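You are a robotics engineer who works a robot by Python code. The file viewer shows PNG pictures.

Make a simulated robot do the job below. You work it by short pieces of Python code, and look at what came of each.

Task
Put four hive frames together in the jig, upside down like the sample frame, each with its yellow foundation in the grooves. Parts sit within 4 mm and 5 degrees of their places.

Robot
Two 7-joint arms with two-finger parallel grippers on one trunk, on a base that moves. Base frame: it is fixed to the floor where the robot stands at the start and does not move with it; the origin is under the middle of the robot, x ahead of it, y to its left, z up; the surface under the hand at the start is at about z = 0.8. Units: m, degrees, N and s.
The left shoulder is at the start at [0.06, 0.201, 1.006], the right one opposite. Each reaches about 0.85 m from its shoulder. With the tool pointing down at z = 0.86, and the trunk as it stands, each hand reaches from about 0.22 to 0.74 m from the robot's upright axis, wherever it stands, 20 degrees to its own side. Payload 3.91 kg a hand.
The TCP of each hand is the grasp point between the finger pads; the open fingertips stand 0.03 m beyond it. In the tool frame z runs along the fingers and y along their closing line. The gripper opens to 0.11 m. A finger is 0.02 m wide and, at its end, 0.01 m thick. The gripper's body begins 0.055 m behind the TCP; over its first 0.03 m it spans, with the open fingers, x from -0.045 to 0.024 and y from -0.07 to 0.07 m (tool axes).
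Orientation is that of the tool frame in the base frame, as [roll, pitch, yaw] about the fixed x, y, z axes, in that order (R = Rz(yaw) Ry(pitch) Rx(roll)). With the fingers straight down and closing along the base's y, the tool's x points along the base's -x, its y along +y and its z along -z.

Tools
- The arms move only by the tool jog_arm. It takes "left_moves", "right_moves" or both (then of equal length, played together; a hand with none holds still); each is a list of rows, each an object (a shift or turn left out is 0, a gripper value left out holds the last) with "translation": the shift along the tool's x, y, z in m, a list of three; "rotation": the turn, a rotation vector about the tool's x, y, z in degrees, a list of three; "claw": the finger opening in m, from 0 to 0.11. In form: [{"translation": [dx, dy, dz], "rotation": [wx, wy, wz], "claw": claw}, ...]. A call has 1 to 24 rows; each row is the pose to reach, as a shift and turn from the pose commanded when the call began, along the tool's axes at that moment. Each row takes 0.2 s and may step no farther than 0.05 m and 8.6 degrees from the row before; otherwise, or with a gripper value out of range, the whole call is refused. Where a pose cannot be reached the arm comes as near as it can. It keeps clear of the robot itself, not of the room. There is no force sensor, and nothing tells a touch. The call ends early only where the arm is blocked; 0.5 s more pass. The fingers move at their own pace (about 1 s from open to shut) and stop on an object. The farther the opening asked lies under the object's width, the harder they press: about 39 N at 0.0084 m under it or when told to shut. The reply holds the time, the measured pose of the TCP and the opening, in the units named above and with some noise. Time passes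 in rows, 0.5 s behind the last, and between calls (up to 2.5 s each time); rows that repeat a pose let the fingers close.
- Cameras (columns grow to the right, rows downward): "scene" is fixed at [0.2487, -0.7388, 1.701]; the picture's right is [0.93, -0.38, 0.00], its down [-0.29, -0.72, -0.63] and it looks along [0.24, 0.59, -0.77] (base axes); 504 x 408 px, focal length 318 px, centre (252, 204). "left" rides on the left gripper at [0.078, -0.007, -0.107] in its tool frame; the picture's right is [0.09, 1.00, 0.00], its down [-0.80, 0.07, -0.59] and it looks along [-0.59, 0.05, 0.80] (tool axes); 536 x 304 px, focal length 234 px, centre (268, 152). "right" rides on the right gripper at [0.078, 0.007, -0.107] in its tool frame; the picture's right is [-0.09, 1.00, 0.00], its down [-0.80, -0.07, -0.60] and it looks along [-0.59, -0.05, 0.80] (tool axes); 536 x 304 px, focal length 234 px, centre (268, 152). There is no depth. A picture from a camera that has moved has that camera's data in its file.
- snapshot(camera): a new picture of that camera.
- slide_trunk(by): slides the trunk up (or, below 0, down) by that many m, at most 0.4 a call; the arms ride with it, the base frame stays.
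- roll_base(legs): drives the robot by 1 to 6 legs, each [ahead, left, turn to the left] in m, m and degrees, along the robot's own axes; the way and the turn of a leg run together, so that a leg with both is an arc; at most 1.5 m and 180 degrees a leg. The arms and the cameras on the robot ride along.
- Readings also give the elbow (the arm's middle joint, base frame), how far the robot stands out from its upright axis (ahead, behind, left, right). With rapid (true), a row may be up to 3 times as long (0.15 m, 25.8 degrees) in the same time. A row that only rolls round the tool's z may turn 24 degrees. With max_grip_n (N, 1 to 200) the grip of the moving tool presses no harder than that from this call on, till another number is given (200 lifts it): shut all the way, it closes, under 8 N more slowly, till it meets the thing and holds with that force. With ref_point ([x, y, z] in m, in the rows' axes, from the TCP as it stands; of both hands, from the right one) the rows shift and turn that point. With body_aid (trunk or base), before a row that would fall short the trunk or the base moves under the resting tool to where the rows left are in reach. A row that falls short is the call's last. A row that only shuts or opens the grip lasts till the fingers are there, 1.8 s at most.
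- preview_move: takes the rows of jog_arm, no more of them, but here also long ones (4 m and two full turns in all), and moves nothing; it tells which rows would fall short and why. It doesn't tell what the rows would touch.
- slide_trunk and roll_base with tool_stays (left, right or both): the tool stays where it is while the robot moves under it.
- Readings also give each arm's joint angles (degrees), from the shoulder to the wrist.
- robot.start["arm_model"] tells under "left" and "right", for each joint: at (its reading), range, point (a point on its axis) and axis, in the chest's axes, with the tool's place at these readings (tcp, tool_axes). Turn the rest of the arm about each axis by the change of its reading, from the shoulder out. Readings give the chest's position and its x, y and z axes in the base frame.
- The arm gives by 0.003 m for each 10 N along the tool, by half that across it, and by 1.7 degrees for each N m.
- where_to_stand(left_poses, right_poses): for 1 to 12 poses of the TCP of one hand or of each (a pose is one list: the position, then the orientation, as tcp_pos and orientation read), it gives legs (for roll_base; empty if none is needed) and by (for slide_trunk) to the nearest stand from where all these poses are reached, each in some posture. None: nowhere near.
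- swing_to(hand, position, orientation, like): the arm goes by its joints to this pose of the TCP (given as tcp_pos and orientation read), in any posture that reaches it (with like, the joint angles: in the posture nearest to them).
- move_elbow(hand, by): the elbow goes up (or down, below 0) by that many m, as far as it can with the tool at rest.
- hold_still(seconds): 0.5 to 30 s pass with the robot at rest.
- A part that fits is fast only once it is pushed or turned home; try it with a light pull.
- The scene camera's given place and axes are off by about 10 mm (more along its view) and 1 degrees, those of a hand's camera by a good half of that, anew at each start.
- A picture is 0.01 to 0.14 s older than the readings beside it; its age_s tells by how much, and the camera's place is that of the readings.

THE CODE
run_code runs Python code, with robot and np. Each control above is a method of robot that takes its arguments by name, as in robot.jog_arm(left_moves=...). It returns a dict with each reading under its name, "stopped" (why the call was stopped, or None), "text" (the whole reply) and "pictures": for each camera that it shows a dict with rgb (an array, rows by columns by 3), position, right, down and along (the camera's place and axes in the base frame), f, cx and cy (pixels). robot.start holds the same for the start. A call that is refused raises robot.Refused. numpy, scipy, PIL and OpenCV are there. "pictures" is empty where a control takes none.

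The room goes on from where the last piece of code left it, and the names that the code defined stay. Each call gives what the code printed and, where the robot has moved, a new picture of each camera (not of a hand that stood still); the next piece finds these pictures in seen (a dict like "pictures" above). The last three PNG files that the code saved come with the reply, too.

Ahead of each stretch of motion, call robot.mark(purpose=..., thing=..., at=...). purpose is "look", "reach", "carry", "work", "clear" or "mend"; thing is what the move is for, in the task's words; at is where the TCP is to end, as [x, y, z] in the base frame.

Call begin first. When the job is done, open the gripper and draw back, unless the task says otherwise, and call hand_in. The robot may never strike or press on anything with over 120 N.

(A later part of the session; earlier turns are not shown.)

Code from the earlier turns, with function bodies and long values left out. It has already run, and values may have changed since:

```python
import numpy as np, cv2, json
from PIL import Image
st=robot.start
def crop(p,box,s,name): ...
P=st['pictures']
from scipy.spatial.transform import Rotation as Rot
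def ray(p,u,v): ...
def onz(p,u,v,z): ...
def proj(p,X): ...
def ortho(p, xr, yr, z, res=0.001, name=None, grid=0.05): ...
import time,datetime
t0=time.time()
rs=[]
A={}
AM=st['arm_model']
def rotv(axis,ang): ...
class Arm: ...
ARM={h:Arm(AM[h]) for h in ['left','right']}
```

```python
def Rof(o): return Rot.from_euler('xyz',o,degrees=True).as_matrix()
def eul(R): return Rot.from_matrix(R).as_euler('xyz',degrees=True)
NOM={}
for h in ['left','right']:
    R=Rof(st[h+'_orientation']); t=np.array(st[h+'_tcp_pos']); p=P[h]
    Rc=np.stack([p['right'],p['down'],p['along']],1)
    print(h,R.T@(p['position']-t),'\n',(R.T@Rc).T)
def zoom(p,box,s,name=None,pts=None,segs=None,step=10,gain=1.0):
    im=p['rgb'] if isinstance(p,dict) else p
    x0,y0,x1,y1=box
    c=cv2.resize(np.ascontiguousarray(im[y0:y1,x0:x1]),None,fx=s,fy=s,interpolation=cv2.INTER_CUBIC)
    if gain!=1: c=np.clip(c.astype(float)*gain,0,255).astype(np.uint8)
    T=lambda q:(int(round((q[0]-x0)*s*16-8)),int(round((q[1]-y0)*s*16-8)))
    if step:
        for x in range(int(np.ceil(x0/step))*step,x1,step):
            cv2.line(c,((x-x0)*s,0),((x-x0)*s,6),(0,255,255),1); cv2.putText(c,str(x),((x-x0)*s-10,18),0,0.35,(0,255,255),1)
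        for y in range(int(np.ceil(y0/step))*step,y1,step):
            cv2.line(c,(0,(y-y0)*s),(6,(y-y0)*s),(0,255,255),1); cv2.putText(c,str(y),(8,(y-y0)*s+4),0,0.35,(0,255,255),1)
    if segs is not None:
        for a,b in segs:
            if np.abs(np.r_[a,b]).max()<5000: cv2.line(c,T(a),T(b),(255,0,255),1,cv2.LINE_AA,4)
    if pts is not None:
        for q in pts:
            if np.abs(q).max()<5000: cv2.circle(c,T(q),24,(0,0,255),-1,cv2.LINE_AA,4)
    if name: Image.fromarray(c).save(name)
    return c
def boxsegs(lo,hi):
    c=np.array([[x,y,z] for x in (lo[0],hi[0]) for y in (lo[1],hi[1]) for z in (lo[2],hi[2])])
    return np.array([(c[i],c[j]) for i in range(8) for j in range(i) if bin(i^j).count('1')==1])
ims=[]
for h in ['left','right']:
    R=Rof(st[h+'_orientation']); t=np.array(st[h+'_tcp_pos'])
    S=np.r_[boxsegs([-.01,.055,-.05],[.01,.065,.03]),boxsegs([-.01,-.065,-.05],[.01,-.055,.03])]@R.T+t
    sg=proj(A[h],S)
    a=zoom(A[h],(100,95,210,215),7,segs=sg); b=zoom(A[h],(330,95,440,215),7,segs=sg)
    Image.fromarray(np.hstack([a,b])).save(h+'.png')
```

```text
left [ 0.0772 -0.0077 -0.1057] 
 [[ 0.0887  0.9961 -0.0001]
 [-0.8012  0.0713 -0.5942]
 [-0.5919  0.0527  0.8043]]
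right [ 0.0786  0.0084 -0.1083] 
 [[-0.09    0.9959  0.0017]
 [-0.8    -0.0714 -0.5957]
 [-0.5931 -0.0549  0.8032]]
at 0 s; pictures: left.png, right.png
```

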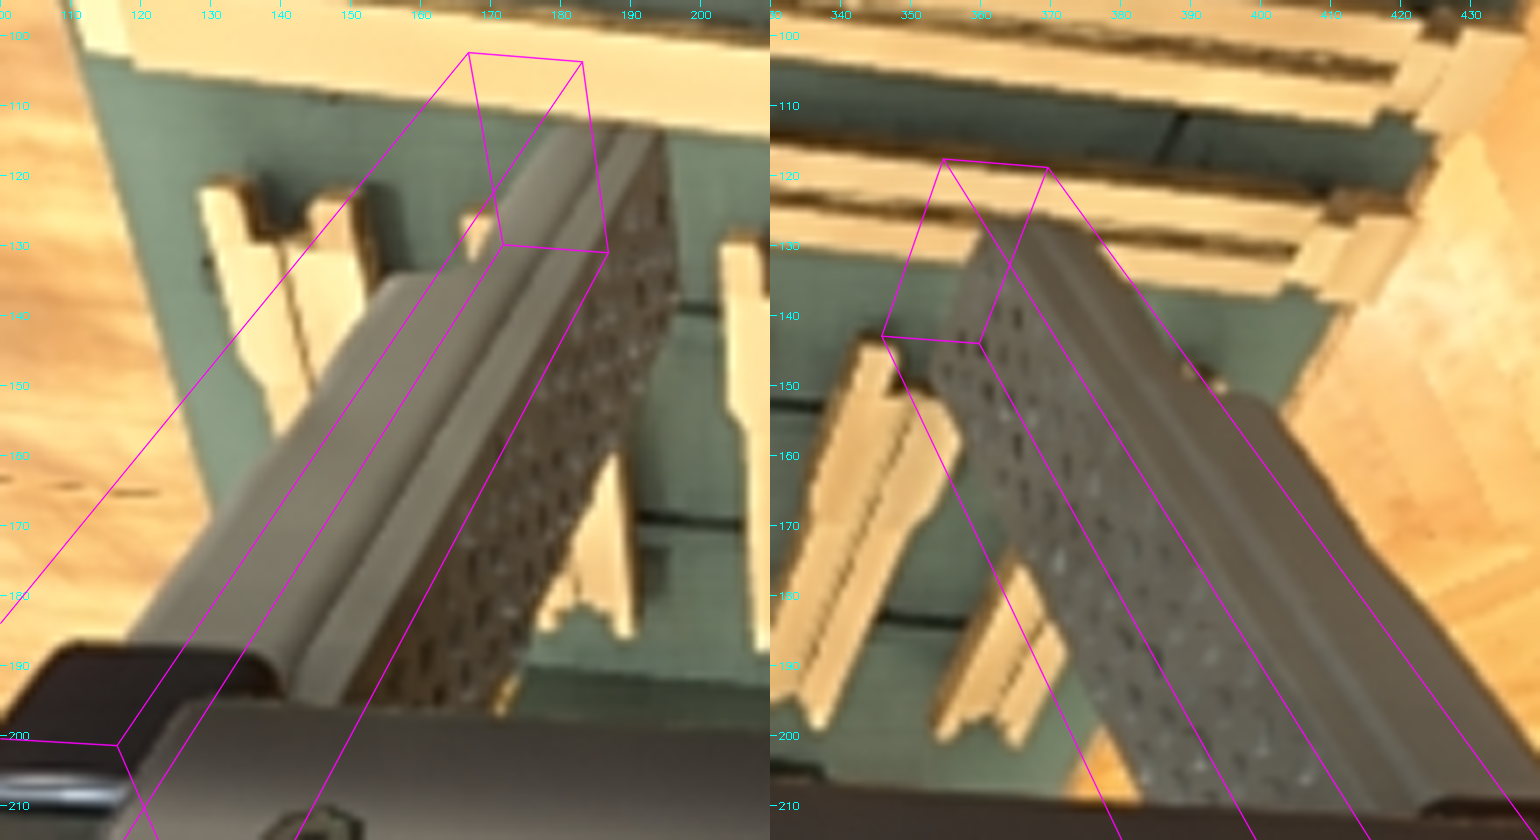

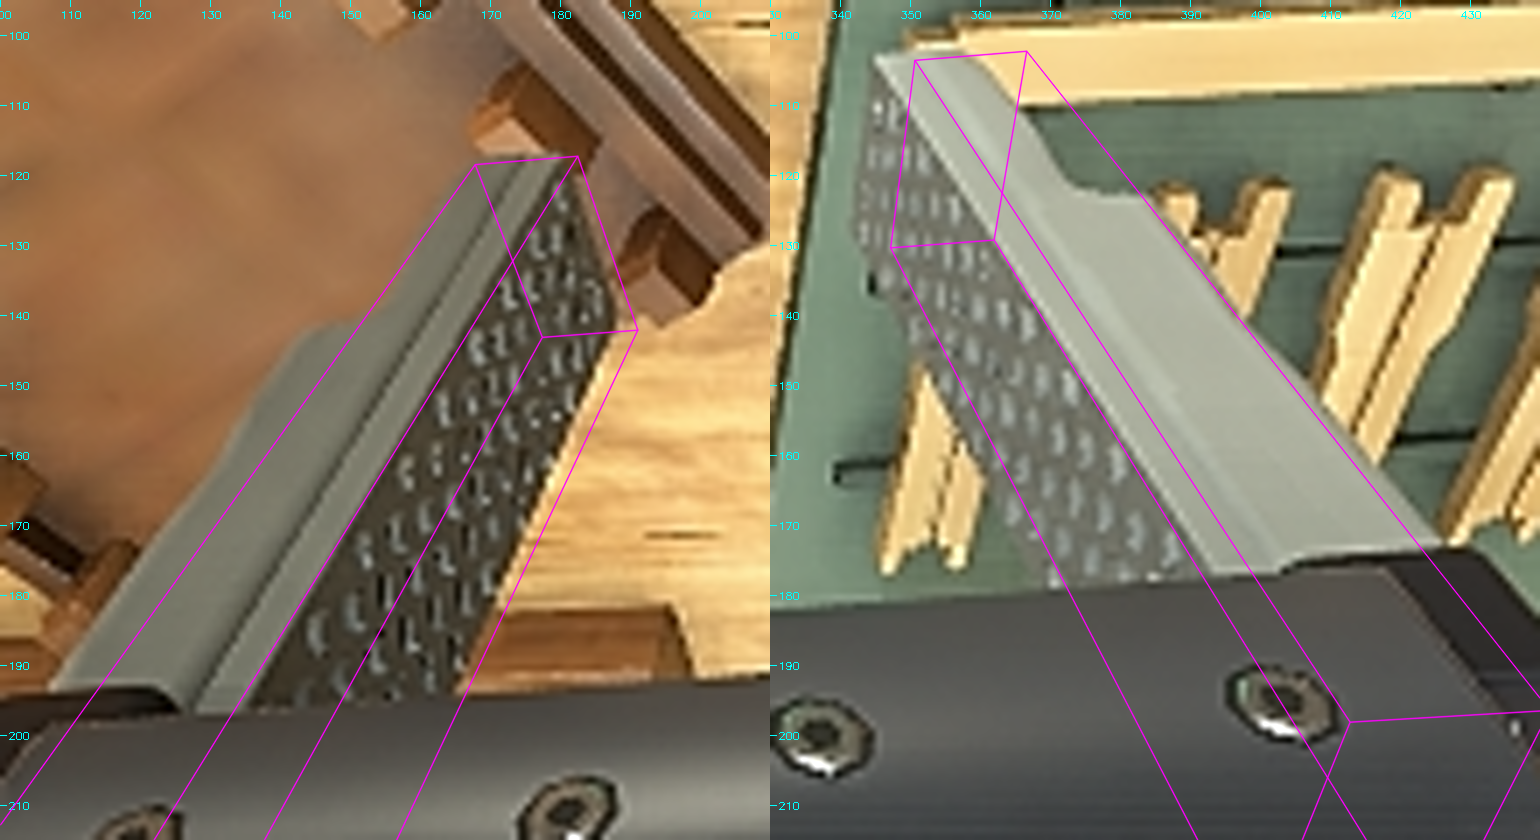

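```python
src=r'''
import numpy as np, cv2
from PIL import Image
from scipy.spatial.transform import Rotation as Rot
from scipy.spatial import ConvexHull, cKDTree
from scipy.optimize import least_squares
from scipy.ndimage import map_coordinates, gaussian_filter
def rv(v):
    v=np.asarray(v,float); a=np.sqrt(v@v)
    if a<1e-12: return np.eye(3)
    k=v/a; K=np.array([[0,-k[2],k[1]],[k[2],0,-k[0]],[-k[1],k[0],0]])
    return np.eye(3)+np.sin(a)*K+(1-np.cos(a))*K@K
def Rz(d): return rv([0,0,np.radians(d)])
def Ry(d): return rv([0,np.radians(d),0])
def Rx(d): return rv([np.radians(d),0,0])
def T4(R=np.eye(3),t=(0,0,0)):
    T=np.eye(4); T[:3,:3]=R; T[:3,3]=t; return T
def inv(T):
    return T4(T[:3,:3].T,-T[:3,:3].T@T[:3,3])
def ap(T,X): return np.asarray(X)@T[:3,:3].T+T[:3,3]
def D6(d): # mm, deg
    return T4(rv(np.radians(d[3:6])),np.asarray(d[:3])*1e-3)
def toD6(T): return np.r_[T[:3,3]*1e3,np.degrees(Rot.from_matrix(T[:3,:3]).as_rotvec())]
def box(x0,x1,y0,y1,z0,z1):
    return np.array([[x,y,z] for x in (x0,x1) for y in (y0,y1) for z in (z0,z1)],float)
def prism(poly,ax,a,b):
    poly=np.asarray(poly,float); return np.vstack([np.insert(poly,ax,a,1),np.insert(poly,ax,b,1)])
def hull(V):
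    H=ConvexHull(V); eq=H.equations; E=set()
    for i,s in enumerate(H.simplices):
        for k,j in enumerate(H.neighbors[i]):
            if eq[i,:3]@eq[j,:3]<0.9995:
                e=tuple(sorted(np.delete(s,k))); E.add(e)
    _,ix=np.unique(eq.round(6),axis=0,return_index=True)
    return eq[ix],sorted(E)
def inside(eqs,X,eps=0):
    r=np.zeros(len(X),bool)
    for eq in eqs: r|=((X@eq[:,:3].T+eq[:,3])<eps).all(1)
    return r
def blocked(eqs,O,X,back=0.4):
    d=X-O; L=np.linalg.norm(d,axis=1); d=d/L[:,None]; r=np.zeros(len(X),bool)
    for eq in eqs:
        num=-(eq[:,:3]@O+eq[:,3]+0.03); den=d@eq[:,:3].T
        with np.errstate(divide='ignore',invalid='ignore'): t=num/den
        t0=np.where(den<0,t,-1e9).max(1); t1=np.where(den>=0,t,1e9).min(1)
        r|=(t0<t1)&(t0<L-back)&(t1>0)
    return r
_sc={}
def samples(pcs,step=2.0):
    key=(np.vstack(pcs).round(2).tobytes(),step)
    if key in _sc: return _sc[key]
    hs=[hull(V) for V in pcs]; eqs=[h[0] for h in hs]; off=np.cumsum([0]+[len(V) for V in pcs]); V=np.vstack(pcs)
    I=[];J=[];F=[]
    for k,(eq,E) in enumerate(hs):
        for a,b in E:
            L=np.linalg.norm(pcs[k][a]-pcs[k][b]); n=max(1,int(round(L/step)))
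            if L<1.2: continue
            for f in (np.arange(n)+.5)/n: I.append(off[k]+a);J.append(off[k]+b);F.append(f)
    I,J,F=map(np.array,(I,J,F)); X=V[I]+(V[J]-V[I])*F[:,None]; D=V[J]-V[I]; D/=np.linalg.norm(D,axis=1)[:,None]
    a=np.cross(D,[0.3,0.52,0.81]); a/=np.linalg.norm(a,axis=1)[:,None]; b=np.cross(D,a)
    fr=np.mean([inside(eqs,X+0.15*(a*np.cos(t)+b*np.sin(t)),1e-6) for t in np.arange(24)*np.pi/12+0.01],0)
    k=(np.abs(fr-0.5)>0.06)&(fr<0.95)
    _,u=np.unique(X.round(1),axis=0,return_index=True); m=np.zeros(len(X),bool); m[u]=True; k&=m
    if len(_sc)>300: _sc.clear()
    _sc[key]=(I[k],J[k],F[k],eqs); return _sc[key]
def pj(pic,Xc):
    return np.stack([pic['cx']+pic['f']*Xc[...,0]/Xc[...,2],pic['cy']+pic['f']*Xc[...,1]/Xc[...,2]],-1)
class World:
    # shapes: name->f(par,pic) list of convex pieces (mm); objs in a pic: list of (shape, posefn(par,pic)->T in m, use)
    def __init__(s): s.par={}; s.prior={}; s.shapes={}; s.mask={}; s.cam=None
    def add(s,n,v,sig):
        s.par[n]=np.array(v,float).ravel(); s.prior[n]=(s.par[n].copy(),np.broadcast_to(np.array(sig,float),s.par[n].shape).copy())
    def view(s,pic,step=2.0,minsep=0):
        Tc=s.cam(s.par,pic); out=[]; os_=[]
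        for sh,pf,use in pic['objs']:
            pcs=s.shapes[sh](s.par,pic); os_.append((inv(pf(s.par,pic))@Tc,pcs,samples(pcs,step)))
        H,Wd=pic['rgb'].shape[:2]
        for k,(Toc,pcs,(I,J,F,eqs)) in enumerate(os_):
            V=np.vstack(pcs)*1e-3; Tco=inv(Toc); Vc=ap(Tco,V); X=Vc[I]+(Vc[J]-Vc[I])*F[:,None]
            ok=X[:,2]>0.02; uv=pj(pic,X); ok&=(uv[:,0]>3)&(uv[:,0]<Wd-3)&(uv[:,1]>3)&(uv[:,1]<H-3)
            ix=np.where(ok)[0]
            m=pic.get('mask',s.mask.get(pic['cam']))
            if m is not None and len(ix): ix=ix[~m[uv[ix,1].astype(int),uv[ix,0].astype(int)]]
            for Toc2,pcs2,sm2 in os_:
                if not len(ix): break
                ix=ix[~blocked(sm2[3],Toc2[:3,3]*1e3,ap(Toc2,X[ix])*1e3)]
            d=Vc[J[ix]]-Vc[I[ix]]; d/=np.linalg.norm(d,axis=1)[:,None]+1e-12
            t=pj(pic,X[ix]+d*1e-4)-uv[ix]; t/=np.linalg.norm(t,axis=1)[:,None]+1e-12
            out.append(dict(k=k,I=I[ix],J=J[ix],F=F[ix],uv=uv[ix],n=np.c_[-t[:,1],t[:,0]],z=X[ix,2]))
        return out
    def match(s,pic,r=3.0,thr=10,sep=2.2,step=2.0):
        vs=s.view(pic,step); UV=np.vstack([v['uv'] for v in vs]); N=np.vstack([v['n'] for v in vs])
        if 'sm' not in pic: pic['sm']=gaussian_filter(pic['rgb'].astype(np.float32),(0.5,0.5,0))
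        im=pic['sm']; res=[]
        if not len(UV): pic['m']=[]; return
        tree=cKDTree(UV)
        for v in vs:
            use=pic['objs'][v['k']][2]
            if not use or not len(v['uv']): continue
            uv,n=v['uv'],v['n']; t=np.c_[n[:,1],-n[:,0]]
            ss=np.arange(-r-1,r+1.01,0.25)
            Q=uv[:,None,None]+ss[None,:,None,None]*n[:,None,None]+np.array([-1,0,1.])[None,None,:,None]*t[:,None,None]-0.5
            pr=np.stack([map_coordinates(im[...,c],[Q[...,1],Q[...,0]],order=1,mode='nearest').mean(2) for c in range(3)],-1)
            g=np.linalg.norm(pr[:,6:]-pr[:,:-6],axis=2)/1.5; sg=ss[3:-3]
            pk=np.zeros_like(g,bool); pk[:,1:-1]=(g[:,1:-1]>=g[:,:-2])&(g[:,1:-1]>=g[:,2:])
            sc=g*pk*np.exp(-0.5*(sg/(r*0.8))**2); b=sc.argmax(1).clip(1,len(sg)-2); ar=np.arange(len(b))
            g0,g1,g2=g[ar,b-1],g[ar,b],g[ar,b+1]; o=sg[b]+0.25*np.clip(0.5*(g0-g2)/(g0-2*g1+g2-1e-9),-1,1)
            ok=(sc.max(1)>0)&(g1>thr)
            for i,nb in enumerate(tree.query_ball_point(uv,sep*1.5)):
                if not ok[i]: continue
                d=UV[nb]-uv[i]; dn=np.abs(d@n[i]); par=np.abs(N[nb]@n[i])>0.8
                if (par&(dn>0.45)&(dn<sep)).any(): ok[i]=False
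            if callable(use):
                V=np.vstack(s.shapes[pic['objs'][v['k']][0]](s.par,pic)); ok&=use(V[v['I']]+(V[v['J']]-V[v['I']])*v['F'][:,None],V[v['J']]-V[v['I']])
            if ok.any():
                w=np.sqrt(np.minimum(1,step*1e-3*pic['f']/v['z'][ok]/3))*np.minimum(1,g1[ok]/40)**0.5
                res.append(dict(k=v['k'],I=v['I'][ok],J=v['J'][ok],F=v['F'][ok],q=(uv+o[:,None]*n)[ok],n=n[ok],w=w))
        pic['m']=res
    def resid(s,pic,par,raw=False):
        Ti=inv(s.cam(par,pic)); out=[np.zeros(0)]; sc={}
        for m in pic.get('m',[]):
            sh,pf,_=pic['objs'][m['k']]
            if sh not in sc: sc[sh]=np.vstack(s.shapes[sh](par,pic))*1e-3
            Vc=ap(Ti@pf(par,pic),sc[sh]); X=Vc[m['I']]+(Vc[m['J']]-Vc[m['I']])*m['F'][:,None]
            r=((pj(pic,X)-m['q'])*m['n']).sum(1); out.append(r if raw else r*m['w'])
        for fn,q,w in pic.get('pts',[]):
            out.append(((pj(pic,ap(Ti,fn(par,pic)))-np.asarray(q))*(1 if raw else w)).ravel())
        return np.concatenate(out)
    def solve(s,pics,free,sig=0.5,iters=4,extra=None,cs=0.5):
        class Rec(dict):
            def __getitem__(d,k): d.used.add(k); return dict.__getitem__(d,k)
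        fns=[(lambda par,p=p:s.resid(p,par)) for p in pics]+([extra] if extra else [])
        free=[n for n in dict.fromkeys(free)]; ix={}; n=0
        for k in free: ix[k]=n; n+=len(s.par[k])
        for it in range(iters):
            H=np.zeros((n,n)); g=np.zeros(n)
            for fi,fn in enumerate(fns):
                rec=Rec(s.par); rec.used=set(); r0=fn(rec)
                if not len(r0): continue
                w=1/(1+(r0/cs)**2)/sig**2 if fi<len(pics) else 1/(1+(r0/3)**2)
                cols=[];Jc=[]
                for k in free:
                    if k not in rec.used: continue
                    for j in range(len(s.par[k])):
                        if s.prior[k][1][j]<1e-5: continue
                        s.par[k][j]+=1e-3; Jc.append((fn(s.par)-r0)/1e-3); s.par[k][j]-=1e-3; cols.append(ix[k]+j)
                if cols:
                    Jm=np.array(Jc); H[np.ix_(cols,cols)]+=(Jm*w)@Jm.T; g[cols]+=(Jm*w)@r0
            for k in free:
                m,sg=s.prior[k]; a=np.arange(len(m))+ix[k]; H[a,a]+=1/np.maximum(sg,1e-6)**2; g[a]+=(s.par[k]-m)/np.maximum(sg,1e-6)**2
            d=-np.linalg.solve(H,g)
            for k in free: s.par[k]+=d[ix[k]:ix[k]+len(s.par[k])]
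        C=np.sqrt(np.diag(np.linalg.inv(H))); s.sd={k:C[ix[k]:ix[k]+len(s.par[k])] for k in free}
    def fit(s,pics,free,rs=(3,2,1.5),extra=None,show=True,**kw):
        for r in rs:
            for p in pics: s.match(p,r,**kw)
            s.solve(pics,free,extra=extra,iters=3)
        if show:
            print('rms:',[(p['name'],len(r),round(float(1.48*np.median(np.abs(r))),2)) for p in pics for r in [s.resid(p,s.par,True)] if len(r)])
    def show(s,names):
        for k in names: print(k,s.par[k].round(2),'+-',s.sd[k].round(2) if k in s.sd else '')
    def draw(s,pic,bx=None,sc=3,name=None,matches=False,gain=1.0,model=True):
        H,Wd=pic['rgb'].shape[:2]; x0,y0,x1,y1=bx or (0,0,Wd,H if pic['cam']=='scene' else 220)
        c=cv2.resize(np.ascontiguousarray(pic['rgb'][y0:y1,x0:x1]),None,fx=sc,fy=sc,interpolation=cv2.INTER_CUBIC)
        if gain!=1: c=(255*(c/255.)**(1/gain)).astype(np.uint8)
        T=lambda q:(int((q[0]-x0)*sc*16-8),int((q[1]-y0)*sc*16-8))
        if model:
            for v in s.view(pic,1.0):
                for q in v['uv']: cv2.circle(c,T(q),6,(0,0,255) if pic['objs'][v['k']][2] else (255,0,255),-1,cv2.LINE_AA,4)
        if matches:
            for m in pic.get('m',[]):
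                for q in m['q']: cv2.circle(c,T(q),12,(255,0,0),-1,cv2.LINE_AA,4)
        stp=10 if sc>=5 else 20
        for x in range(-(-x0//stp)*stp,x1,stp):
            cv2.line(c,((x-x0)*sc,0),((x-x0)*sc,6),(0,255,255),1); cv2.putText(c,str(x),((x-x0)*sc-10,18),0,0.35,(0,255,255),1)
        for y in range(-(-y0//stp)*stp,y1,stp):
            cv2.line(c,(0,(y-y0)*sc),(6,(y-y0)*sc),(0,255,255),1); cv2.putText(c,str(y),(8,(y-y0)*sc+4),0,0.35,(0,255,255),1)
        if name: Image.fromarray(c).save(name)
        return c
'''
open('fitlib.py','w').write(src); exec(src)
W=World()
def mount(sgn):
    r=np.array([0.0885*sgn,0.9961,0]); a=np.array([-0.5918,0.0526*sgn,0.8044]); r/=np.linalg.norm(r); a-=r*(a@r); a/=np.linalg.norm(a)
    return T4(np.stack([r,np.cross(a,r),a],1),[0.078,-0.007*sgn,-0.107])
MNT={'left':mount(1),'right':mount(-1)}
def camT(p):
    M=np.stack([p['right'],p['down'],p['along']],1); U,_,Vt=np.linalg.svd(M); return T4(U@Vt,p['position'])
def toolT(par,pic):
    return pic['T']@D6(par['d_'+pic['name']])
def camfn(par,pic):
    if pic['cam']=='scene':
        d=par['c_scene']; return pic['T']@D6(d)
    d=par['c_'+pic['cam']]; M=MNT[pic['cam']]
    return toolT(par,pic)@T4(rv(np.radians(d[3:]))@M[:3,:3],M[:3,3]+d[:3]*1e-3)
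W.cam=camfn
W.add('c_left',np.zeros(6),[6,6,6,.8,.8,.8]); W.add('c_right',np.zeros(6),[6,6,6,.8,.8,.8]); W.add('c_scene',np.zeros(6),[10,10,20,1,1,1])
PICS={}
def mkpic(name,cam,p,width=None):
    pic=dict(name=name,cam=cam,rgb=p['rgb'],f=p['f'],cx=p['cx'],cy=p['cy'],Tc=camT(p),width=width,objs=[])
    pic['T']=pic['Tc'] if cam=='scene' else pic['Tc']@inv(MNT[cam])
    if cam!='scene': W.add('d_'+name,np.zeros(6),[.4,.4,.4,.05,.05,.05])
    PICS[name]=pic; return pic
def fing(par,pic):
    w=pic['width']*500; hx,zt,dw=par['pad']; w=w+dw; o=[]
    for s_ in (1,-1):
        o.append(box(-hx,hx,s_*w,s_*(w+2.5),-45,zt))
        o.append(box(-hx+.5,hx-.5,s_*(w+2.5),s_*(w+8),-45,zt))
        o.append(box(-hx+.5,hx-.5,s_*(w+8),s_*(w+12),-45,7))
    return o
W.add('pad',[10,30,0],[.3,.3,.2]); W.shapes['fing']=fing
def fuse(pic):
    return lambda X,D:(np.abs(X[:,1])<pic['width']*500+0.9)|((X[:,2]>29)&(X[:,0]>9)&(np.abs(X[:,1])<pic['width']*500+2.6)&(np.abs(D[:,1])>1))
for h in ['left','right']:
    m=np.zeros((304,536),np.uint8)
    poly={'left':[(0,304),(0,260),(75,228),(90,203),(106,184),(138,185),(142,193),(420,208),(424,206),(453,207),(470,230),(536,304)],
          'right':[(0,304),(0,260),(66,238),(80,210),(95,191),(124,190),(127,194),(400,174),(403,171),(433,170),(450,192),(456,225),(536,304)]}[h]
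    cv2.fillPoly(m,[np.array(poly)],1); W.mask[h]=m>0
L0=mkpic('L0','left',A['left'],0.11); R0=mkpic('R0','right',A['right'],0.11); S0=mkpic('S0','scene',A['scene'])
tipsfn=lambda par,pic: ap(toolT(par,pic),np.array([[10,-55,30],[-10,-55,30],[10,55,30],[-10,55,30]])*1e-3)
L0['pts']=[(tipsfn,[(194.7,113.5),(197.2,139.5),(360.3,127),(352.8,150)],0.7)]
R0['pts']=[(tipsfn,[(180,116.6),(188.3,141),(344.8,103),(341.7,129.5)],0.7)]
for p in (L0,R0): p['objs']=[('fing',toolT,fuse(p))]
W.solve([L0,R0],['c_left','c_right']); W.show(['c_left','c_right'])
L0['pts']=[];R0['pts']=[]
W.fit([L0,R0],['c_left','c_right','pad'],rs=(1.5,1.2,1),thr=5); W.show(['c_left','c_right','pad'])
for p in (L0,R0):
    Image.fromarray(np.hstack([W.draw(p,(100,95,210,215),7,matches=True),W.draw(p,(330,95,440,215),7,matches=True)])).save(p['name']+'.png')
```

```text
c_left [ 5.13 -6.08  0.3   0.17  0.23  0.24] +- [1.8  2.23 1.29 0.63 0.72 0.44]
c_right [ 1.11  3.4  -4.34 -0.16 -0.04 -0.06] +- [1.81 2.24 1.21 0.64 0.72 0.4 ]
rms: [('L0', 118, 0.16), ('R0', 122, 0.28)]
c_left [ 4.63 -5.75  0.3   0.24 -0.07  0.43] +- [0.57 0.61 0.71 0.13 0.23 0.21]
c_right [-2.02  4.41 -6.72 -0.05  1.29  0.5 ] +- [0.39 0.45 0.68 0.09 0.13 0.18]
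pad [ 9.69 30.02 -0.  ] +- [0.06 0.3  0.2 ]
at 0 s; pictures: L0.png, R0.png
```

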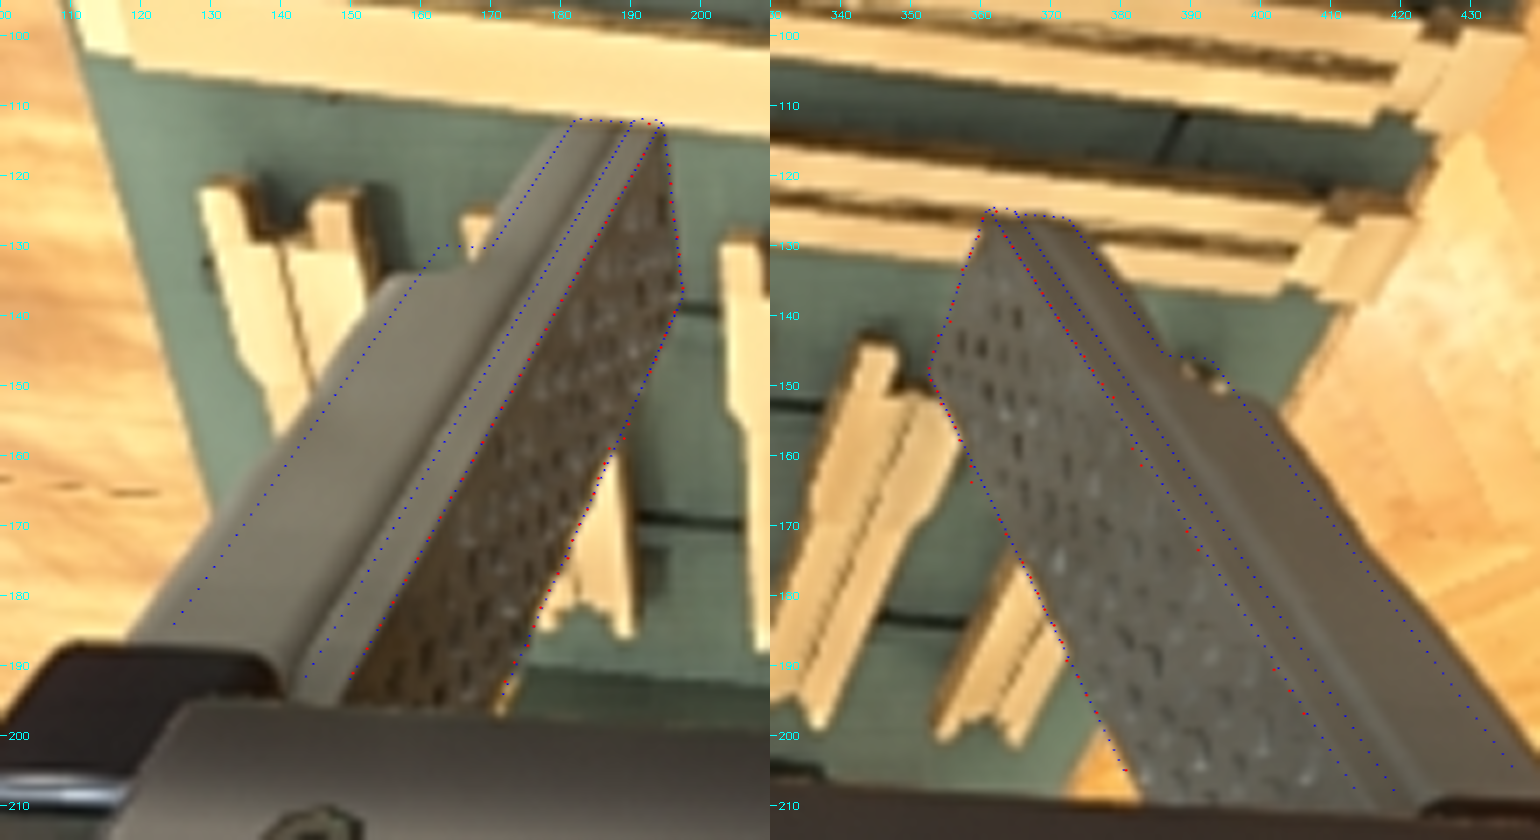

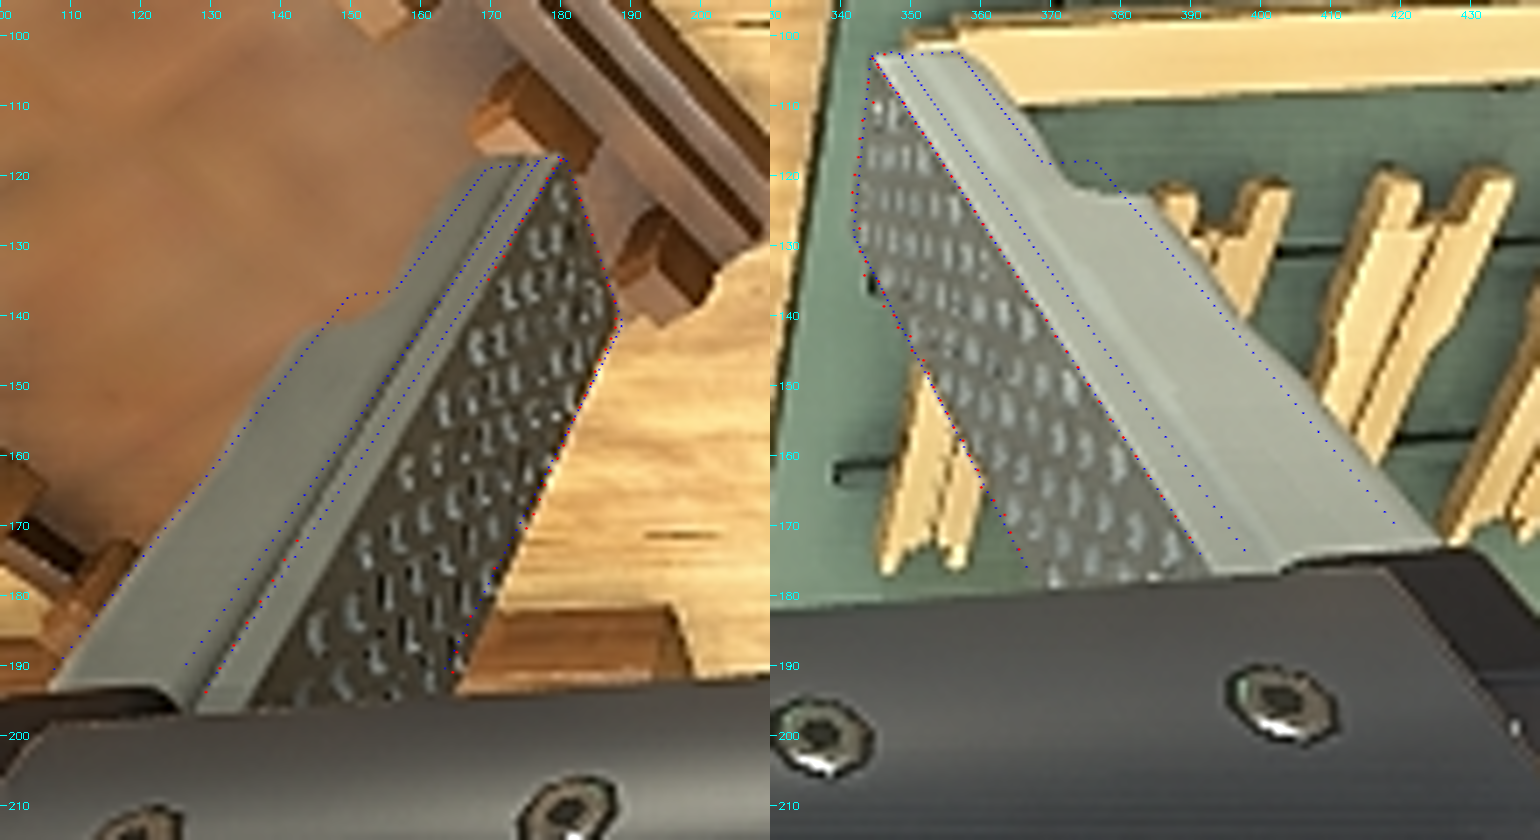

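```python
W.add('screw',[24,-66,24,46,0],[2,8,8,8,1e-6])
def screwfn(par,pic):
    x,z,a,b,_=par['screw']; return ap(toolT(par,pic),np.array([[x,-b,z],[x,-a,z],[x,a,z],[x,b,z]])*1e-3)
SCR={'left':[(143.7,216.7),(213,220.6),(374.7,229.5),(438,232.7)],'right':[(118.5,215.7),(181,211.5),(337,200.4),(403,195.5)]}
W.par['c_right'][:]=[1.11,3.4,-4.34,-0.16,-0.04,-0.06]
L0['m']=[];R0['m']=[]
L0['pts']=[(tipsfn,[(194.7,113.5),(197.2,139.5),(360.3,127),(352.8,150)],0.7),(screwfn,SCR['left'],1)]
R0['pts']=[(tipsfn,[(180,116.6),(188.3,141),(344.8,103),(341.7,129.5)],0.7),(screwfn,SCR['right'],1)]
W.solve([L0,R0],['c_left','c_right','screw'],cs=50,iters=8); W.show(['c_left','c_right','screw'])
print(W.resid(L0,W.par,True),W.resid(R0,W.par,True))
W.fit([L0,R0],['c_left','c_right','pad','screw'],rs=(1.2,1.2,1),thr=5); W.show(['c_left','c_right','pad','screw'])
print(W.resid(L0,W.par,True)[-16:],W.resid(R0,W.par,True)[-16:])
def asP(pic):
    T=W.cam(W.par,pic); return dict(rgb=pic['rgb'],f=pic['f'],cx=pic['cx'],cy=pic['cy'],position=T[:3,3],right=T[:3,0],down=T[:3,1],along=T[:3,2])
Image.fromarray(np.hstack([W.draw(R0,(100,95,210,215),7,matches=True),W.draw(R0,(330,95,440,215),7,matches=True)])).save('R0.png')
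for z in (0.80,0.82):
    a=ortho(asP(L0),(0.3,0.75),(0.0,0.62),z,0.0008);b=ortho(asP(R0),(0.3,0.75),(0.0,0.62),z,0.0008)
    Image.fromarray(np.hstack([a,b])).save('o%d.png'%(z*100))
```

```text
c_left [ 3.82 -6.05  0.02  0.18  0.69  0.29] +- [1.19 0.68 0.87 0.17 0.5  0.21]
c_right [ 2.81 -0.54 -4.05 -1.3  -0.6  -0.56] +- [1.22 0.43 0.83 0.14 0.49 0.17]
screw [ 23.49 -62.48  24.63  44.86   0.  ] +- [1.47 1.3  0.64 1.16 0.  ]
[-0.2516  0.0622  0.1123  0.0614  0.6623 -0.7933 -0.615   0.5265 -0.044   0.0291  0.1232 -0.0611 -0.0527 -0.1025 -0.027   0.1705] [ 0.1428  0.126   0.2642  0.2479  0.1557  0.1418 -0.1007 -0.3875 -0.0248  0.0593 -0.1144 -0.1519  0.076  -0.0917 -0.0433  0.1518]
rms: [('L0', 149, 0.22), ('R0', 152, 0.14)]
c_left [ 3.95 -6.11  0.38  0.15  0.23  0.36] +- [0.34 0.36 0.43 0.08 0.14 0.13]
c_right [ 2.64 -0.42 -4.28 -1.3  -0.59 -0.49] +- [0.31 0.24 0.43 0.06 0.12 0.1 ]
pad [ 9.65 30.27 -0.02] +- [0.05 0.26 0.14]
screw [ 22.81 -62.27  24.84  45.23   0.  ] +- [0.74 0.65 0.32 0.56 0.  ]
[-0.205  -1.384   0.2583 -1.3456  1.1429 -2.4002 -0.2197 -1.0395 -0.0989  0.1746  0.1078 -0.0069  0.0577 -0.259   0.1478 -0.0678] [ 0.151  -0.1217  0.2954 -0.0007  0.049  -0.2733 -0.1646 -0.7805  0.1759  0.1927 -0.0061 -0.0574  0.0532 -0.1017 -0.0762  0.0945]
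at 0 s; pictures: R0.png, o80.png, o82.png
```

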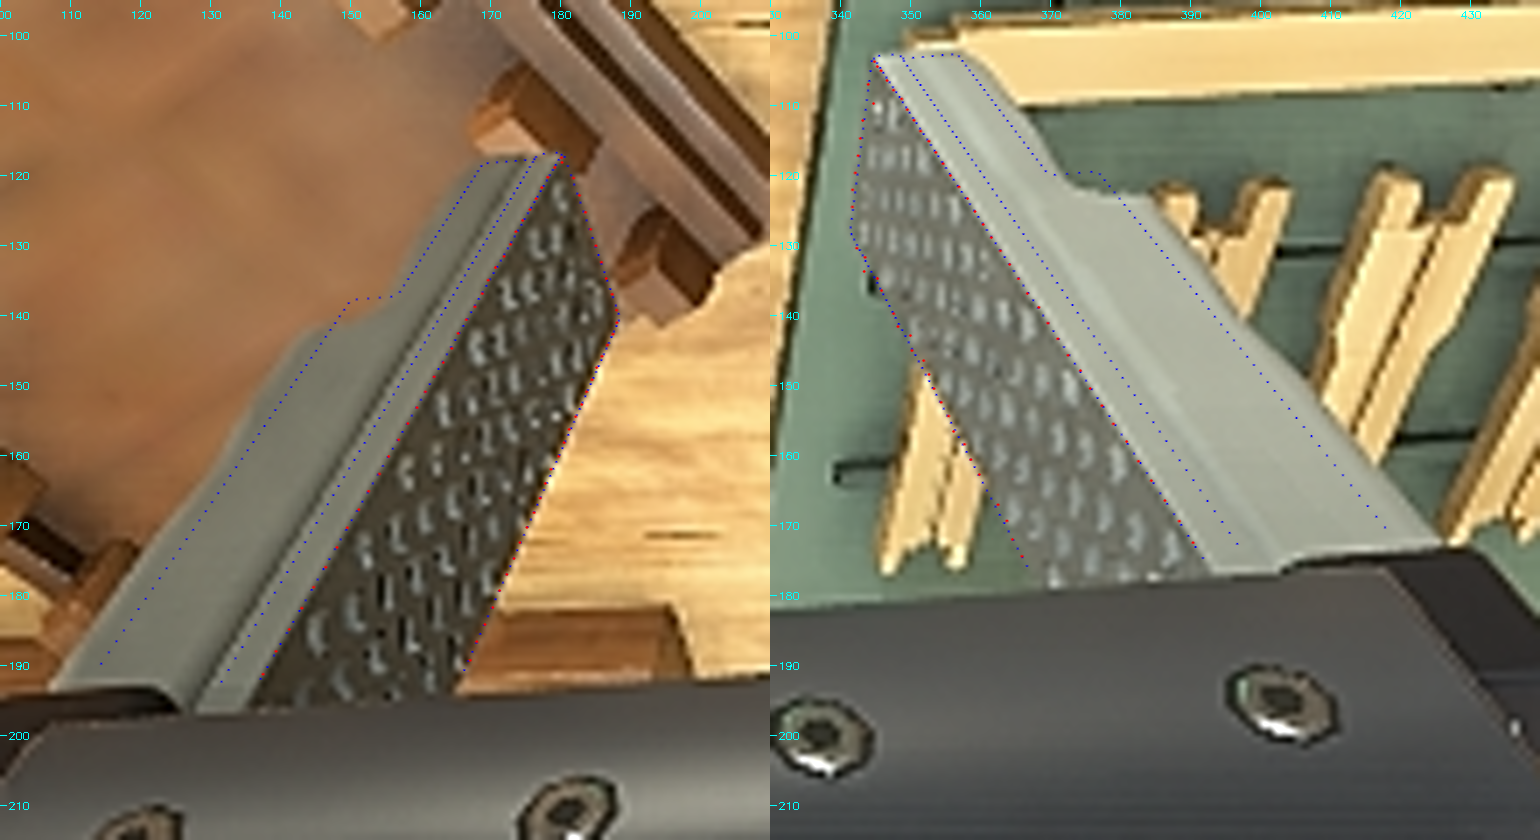

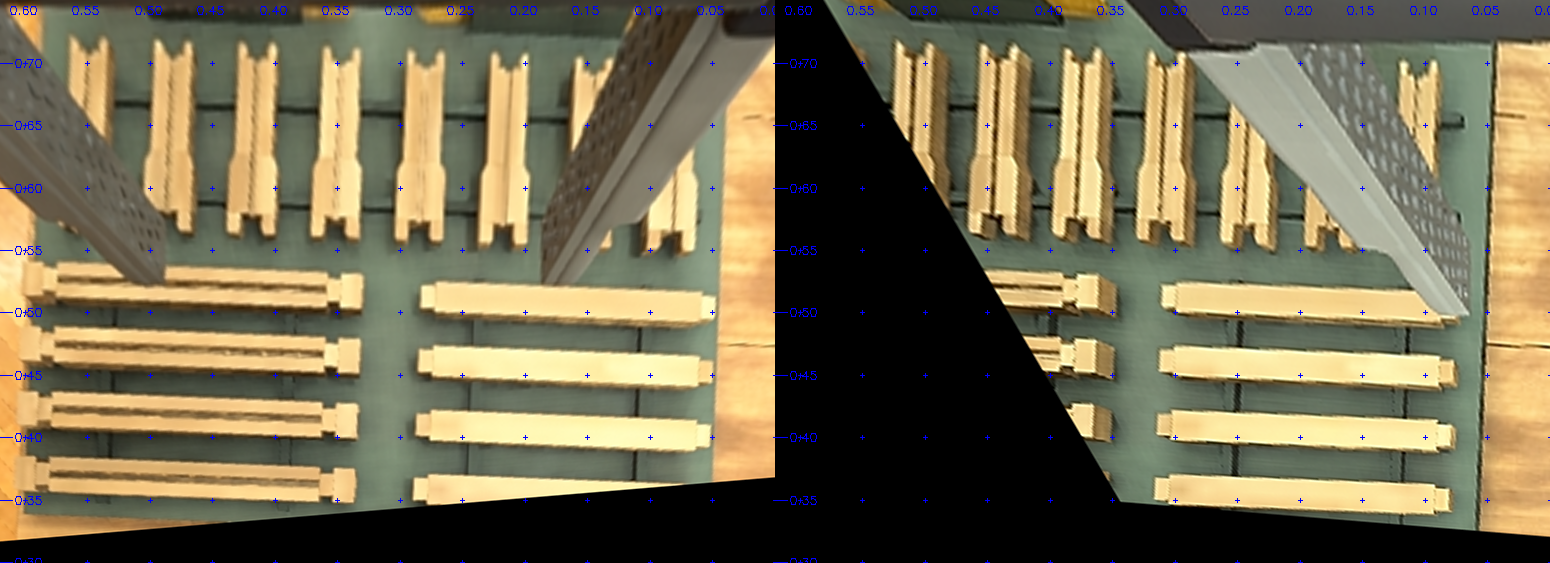

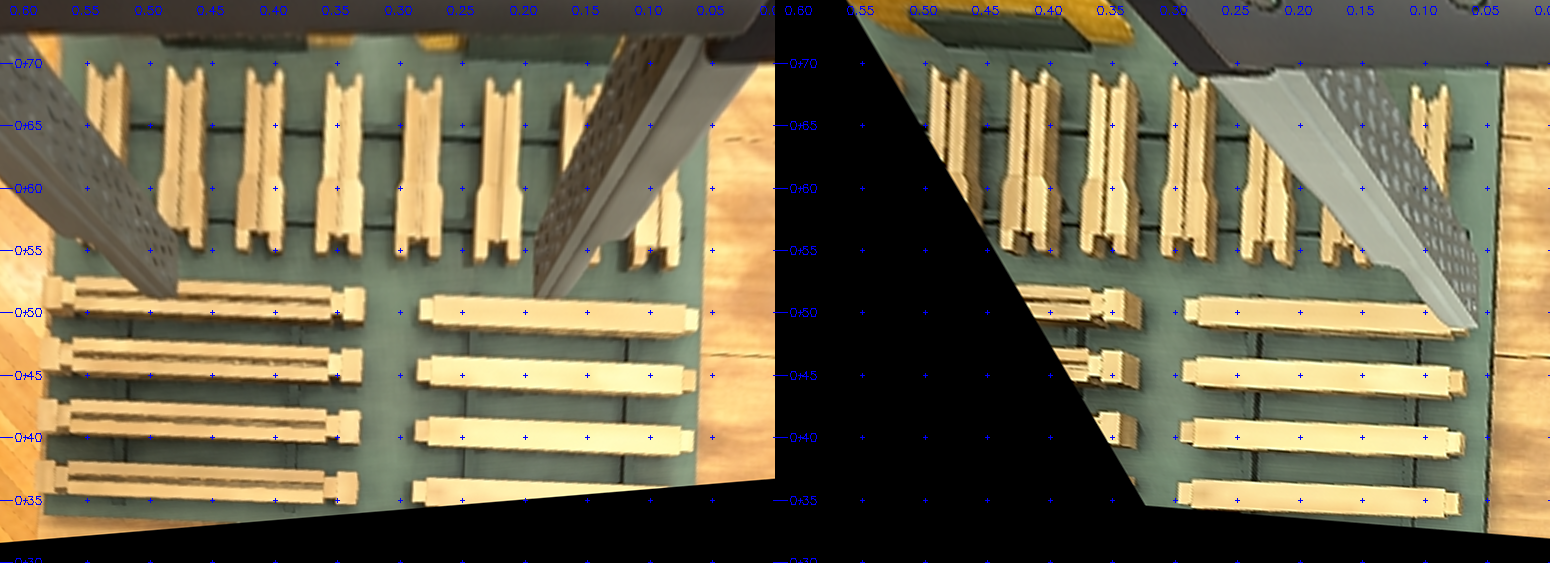

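```python
src2=r'''
from scipy.interpolate import CubicSpline, PchipInterpolator
def DOWN(yaw=0,lean=0,roll=0):
    # tool down, camera toward the robot at yaw 0; lean>0: fingers point forward (away from the camera side)
    return Rz(yaw)@Rx(roll)@Ry(-lean)@np.diag([-1.,1,-1])
def rvec(R): return Rot.from_matrix(R).as_rotvec()
def sstep(s,a=0,b=1):
    t=np.clip((s-a)/(b-a),0,1); return 0.5*t+0.5*t*t*(3-2*t)
def bez(P_,s):
    P_=[np.asarray(p,float) for p in P_]
    while len(P_)>1: P_=[a+(b-a)*s for a,b in zip(P_[:-1],P_[1:])]
    return P_[0]
def seg(T0,T1,ctrl=(),rot=(0,1),yawdir=0,n=120):
    # dense path: Bezier through control points; turn = yaw about the vertical + the rest
    dR=T1[:3,:3]@T0[:3,:3].T; q=Rot.from_matrix(dR).as_quat(); y=np.degrees(2*np.arctan2(q[2],q[3])); y=(y+180)%360-180
    if yawdir and y*yawdir<0: y+=360*yawdir
    rest=rvec(Rz(-y)@dR); pts=[T0[:3,3],*ctrl,T1[:3,3]]
    return [T4(Rz(y*u)@rv(rest*u)@T0[:3,:3],bez(pts,s)) for s in np.linspace(0,1,n) for u in [sstep(s,*rot)]]
def timeit(dense,v=0.047,w=8.1,v0=0.012,v1=0.008,acc=0.014):
    d=np.array([np.linalg.norm(b[:3,3]-a[:3,3]) for a,b in zip(dense[:-1],dense[1:])])
    r=np.array([np.degrees(np.linalg.norm(rvec(b[:3,:3]@a[:3,:3].T))) for a,b in zip(dense[:-1],dense[1:])])
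    e=np.maximum(d,r*v/w)+1e-9; s=np.cumsum(e)-e/2; L=e.sum()
    sp=np.minimum(v,np.minimum(np.sqrt(v0**2+2*acc*s),np.sqrt(v1**2+2*acc*(L-s))))
    return np.r_[0,np.cumsum(e/sp)]
def resample(dense,t,n):
    out=[]
    for x in np.linspace(0,t[-1],n+1)[1:]:
        i=min(np.searchsorted(t,x,side='right')-1,len(t)-2); f=(x-t[i])/(t[i+1]-t[i]); a,b=dense[i],dense[i+1]
        out.append(T4(rv(rvec(b[:3,:3]@a[:3,:3].T)*f)@a[:3,:3],a[:3,3]+(b[:3,3]-a[:3,3])*f))
    return out
def path(dense,n=None,**kw):
    t=timeit(dense,**kw); return resample(dense,t,max(n or 1,int(np.ceil(t[-1]))))
def up(T,dz): return T4(T[:3,:3],T[:3,3]+[0,0,dz])
def sh(T,d): return T4(T[:3,:3],T[:3,3]+d)
CUR={}; CLAW={'left':0.11,'right':0.11}; LAST={}; LOG=[]
def rowsof(T0,Ts,claws):
    o=[]
    for T,c in zip(Ts,claws):
        d=inv(T0)@T; row={'translation':[float(x) for x in d[:3,3]],'rotation':[float(x) for x in np.degrees(rvec(d[:3,:3]))]}
        if c is not None: row['claw']=float(c)
        o.append(row)
    return o
def readT(r,h): return T4(Rof(r[h+'_orientation']),r[h+'_tcp_pos'])
def camtool(p,h): return camT(p)@inv(MNT[h])
def diff(Ta,Tb): return np.r_[(Ta[:3,3]-Tb[:3,3])*1e3,np.degrees(rvec(Ta[:3,:3]@Tb[:3,:3].T))]
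def go(left=None,right=None,lc=None,rc=None,quiet=False,**kw):
    P_={h:list(p) for h,p in (('left',left),('right',right)) if p is not None}; n=max(len(p) for p in P_.values()); C={}
    for h,c in (('left',lc),('right',rc)):
        if h in P_:
            P_[h]+= [P_[h][-1]]*(n-len(P_[h])); c=list(c) if isinstance(c,(list,tuple)) else [c]; C[h]=c+[None]*(n-len(c))
    k=int(np.ceil(n/24)); cuts=np.linspace(0,n,k+1).round().astype(int)
    for a,b in zip(cuts[:-1],cuts[1:]):
        r=robot.jog_arm(**{h+'_moves':rowsof(CUR[h],P_[h][a:b],C[h][a:b]) for h in P_},**kw)
        LAST['r']=r
        for h in P_:
            CUR[h]=P_[h][b-1]
            for c in C[h][a:b]:
                if c is not None: CLAW[h]=c
        LOG.append((r['time_s'],{h:(CUR[h].copy(),readT(r,h),camtool(r['pictures'][h],h) if h in r['pictures'] else None,r[h+'_joint angles']) for h in P_}))
        if r['stopped']:
            print('STOPPED',r['text']); raise RuntimeError('stopped')
    if not quiet:
        for h in P_: print('t=%.1f'%r['time_s'],h,'rows',n,'read-cmd',diff(readT(r,h),CUR[h]).round(2),'w',r[h+'_width'],'q',r[h+'_joint angles'])
    return r
def prev(left=None,right=None):
    a={}
    n=min(24,max(len(p) for p in (left,right) if p is not None))
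    for h,p in (('left',left),('right',right)):
        if p is not None:
            p=[p[int(i)] for i in np.linspace(0,len(p)-1,n).round()]; a[h+'_moves']=rowsof(CUR[h],p,[None]*n)
    print(robot.preview_move(**a)['text'])
def grab(name,cam,n=2,width=None):
    ps=[robot.snapshot(camera=cam)['pictures'][cam] for i in range(n)]
    ms=[p['rgb'].astype(float) for p in ps]; p=dict(ps[-1]); p['rgb']=np.mean(ms,0).round().astype(np.uint8)
    pic=mkpic(name,cam,p,width if width is not None or cam=='scene' else LAST['r'][cam+'_width'])
    if cam!='scene': pic['read']=readT(LAST['r'],cam); pic['cmd']=CUR[cam].copy(); pic['q']=LAST['r'][cam+'_joint angles']
    return pic
def chestT(x,y,hd,z=1.006): return T4(Rz(hd),[x,y,z])
def simq(h,Ts,q,C):
    qs=[];em=0
    for T in Ts:
        Tl=inv(C)@T; q,e=ARM[h].ik(Tl[:3,3],Tl[:3,:3],q); qs.append(np.degrees(q)); em=max(em,e)
    return np.array(qs),em
'''
open('movelib.py','w').write(src2); exec(src2)
ortho(asP(R0),(0.25,0.75),(-0.62,-0.15),0.812,0.0005,'a.png')
qL=np.radians(st['left_joint angles']); qR=np.radians(st['right_joint angles'])
C=chestT(0.03,-0.12,0)
T0=readT(st,'left')
for xb,pl in ((0.51,(0.52,-0.325)),(0.362,(0.385,-0.395))):
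    Tp=T4(DOWN(88.3),[xb,0.41,0.845]); Tj=T4(DOWN(-63),[*pl,0.845])
    qs,e=simq('left',path(seg(T0,Tp)),qL,C); print(qs[-1].round(),e)
    pth=path(seg(Tp,Tj,[Tp[:3,3]+[0.03,0,.2],Tj[:3,3]+[0.03,0,.2]]))
    qs,e=simq('left',pth,np.radians(qs[-1]),C); print(len(pth),qs[::5].round(),qs[-1].round(),e)
print(robot.where_to_stand(left_poses=[[0.78,0.18,0.95,*eul(DOWN(-90))],[0.785,0.42,0.95,*eul(DOWN(-90))]])['text'])
print(robot.where_to_stand(left_poses=[[0.51,0.41,0.845,*eul(DOWN(88))],[0.52,-0.325,0.845,*eul(DOWN(-63))],[0.385,-0.395,0.845,*eul(DOWN(-63))],[0.59,0.53,0.845,*eul(DOWN(0,15))]])['text'])
```

```text
[ 21.  43. -25.  69.   1.  59.  50.] 4.559972686838017e-06
21 [[ 20.  41. -25.  68.   0.  61.  48.]
 [  0.  28. -18.  79. -12.  69.  36.]
 [-19.  33.  -5.  81. -17.  72.  29.]
 [-33.  56.   6.  62. -22.  76.  13.]
 [-38.  77.  12.  48. -27.  72.  -8.]] [-38.  77.  12.  48. -27.  72.  -8.] 9.79044818259243e-06
[ 26.  25. -27.  97.  -2.  45.  40.] 4.208773322820366e-06
22 [[ 25.  23. -27.  97.  -4.  47.  39.]
 [  1.   4. -16. 110. -20.  62.  41.]
 [-21.  14.   4. 110. -21.  66.  47.]
 [-38.  43.  16.  88. -25.  69.  39.]
 [-47.  74.  21.  60. -34.  70.  14.]] [-47.  76.  21.  60. -35.  68.  12.] 8.67471843994576e-06
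legs: [[1.2, 0.075, 0.0]]
by: 0.0
legs: [[0.0, -0.075, 0.0], [0.0, 0.0, -30.0]]
by: 0.0
at 0 s; pictures: scene, a.png
```

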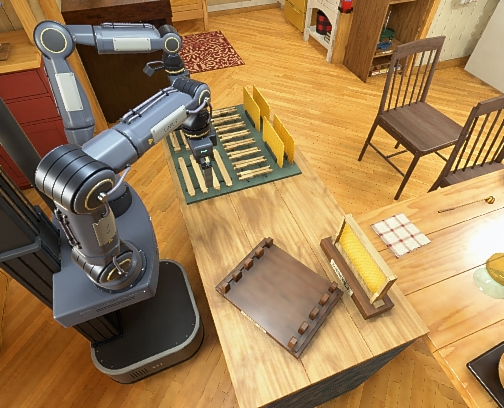

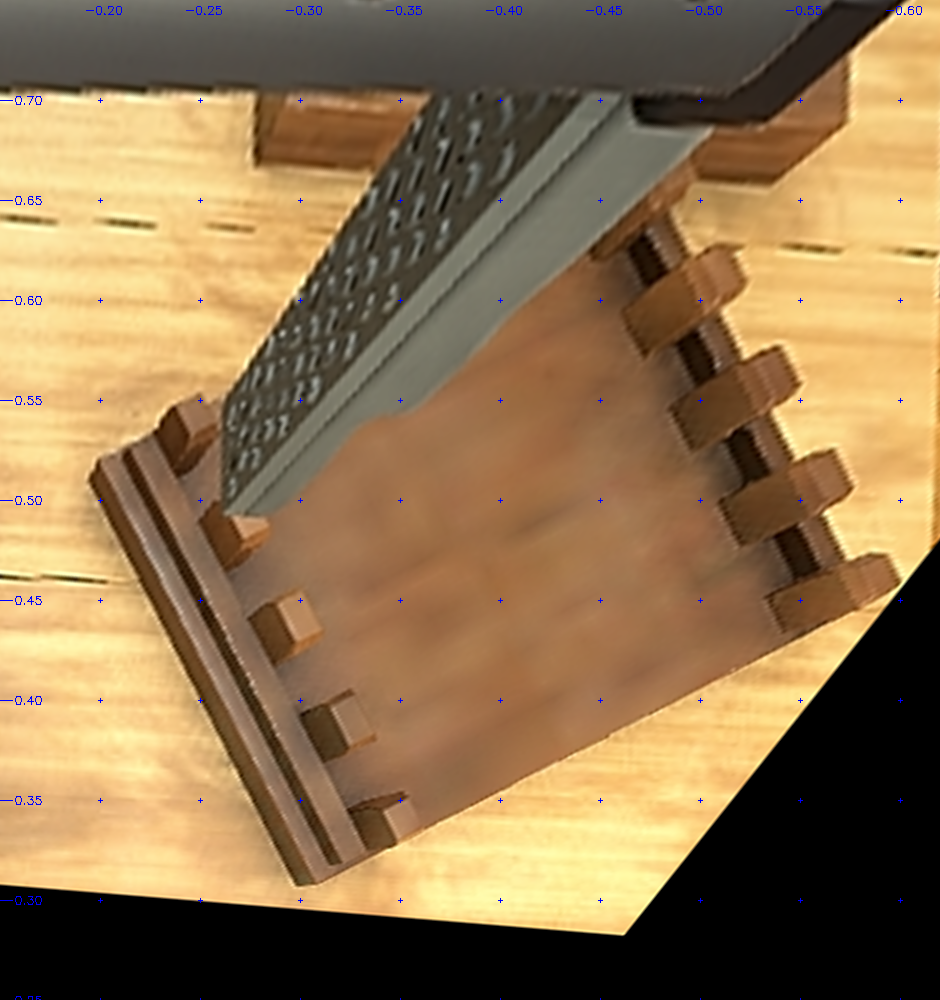

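```python
robot.mark(purpose="reach",thing="top bar of the first hive frame",at=[0.51,0.41,0.85])
r=robot.roll_base(legs=[[0.03,-0.12,0.0]],tool_stays="left"); LAST['r']=r
print(r['text'])
for h in ['left','right']: CUR[h]=readT(r,h)
L1=grab('L1','left'); R1=grab('R1','right'); S1=grab('S1','scene')
for p,p0,h in ((L1,L0,'left'),(R1,R0,'right')): print(h,diff(p['T'],p0['T']).round(2),diff(p['T'],p['read']).round(2))
g=lambda p:cv2.cvtColor(p['rgb'],cv2.COLOR_RGB2GRAY).astype(np.float32)[:110]
print(cv2.phaseCorrelate(g(L0),g(L1)))
W.draw(R1,None,3,'a.png',model=False);
```

```text
time_s: 4.6
left_tcp_pos: [0.4036, 0.3154, 1.069]
left_orientation: [-179.9, -0.1, 179.9]
left_width: 0.11
left_joint angles: [7.5, 4.0, -7.8, 89.6, -19.0, 81.5, -13.2]
left_elbow: [0.1045, 0.244, 1.3233]
right_tcp_pos: [0.3849, -0.1641, 1.1123]
right_orientation: [179.9, -0.1, 180.0]
right_width: 0.1099
right_joint angles: [-29.1, 12.0, 6.9, 92.2, -17.5, 88.2, 38.5]
right_elbow: [0.139, -0.3572, 1.3306]
trunk travel left (down, up): [-0.45, 0.14]
robot x, y, heading: [0.0165, -0.0726, 0.1]
stands out: [0.43, 0.287, 0.461, 0.357]
chest position: [0.0201, -0.0758, 1.0058]
chest axes: [[1.0, -0.0016, -0.0013], [0.0016, 1.0, -0.0005], [0.0013, 0.0005, 1.0]]
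stopped in leg 1: the robot was blocked (the scanner: something stands in the base's way); the commanded pose is now the measured one
left [ 0.4  -0.31 -0.82  0.02  0.01 -0.18] [ 1.82 -0.78 -1.54  0.13  0.01 -0.07]
right [ 19.73 -77.58  -0.62  -0.03   0.09  -0.02] [ 0.64 -1.17  0.79 -0.13 -0.01 -0.01]
((0.7107332425318305, 0.011627986181970584), 0.9610659109515909)
at 5 s; pictures: scene, right, a.png
```

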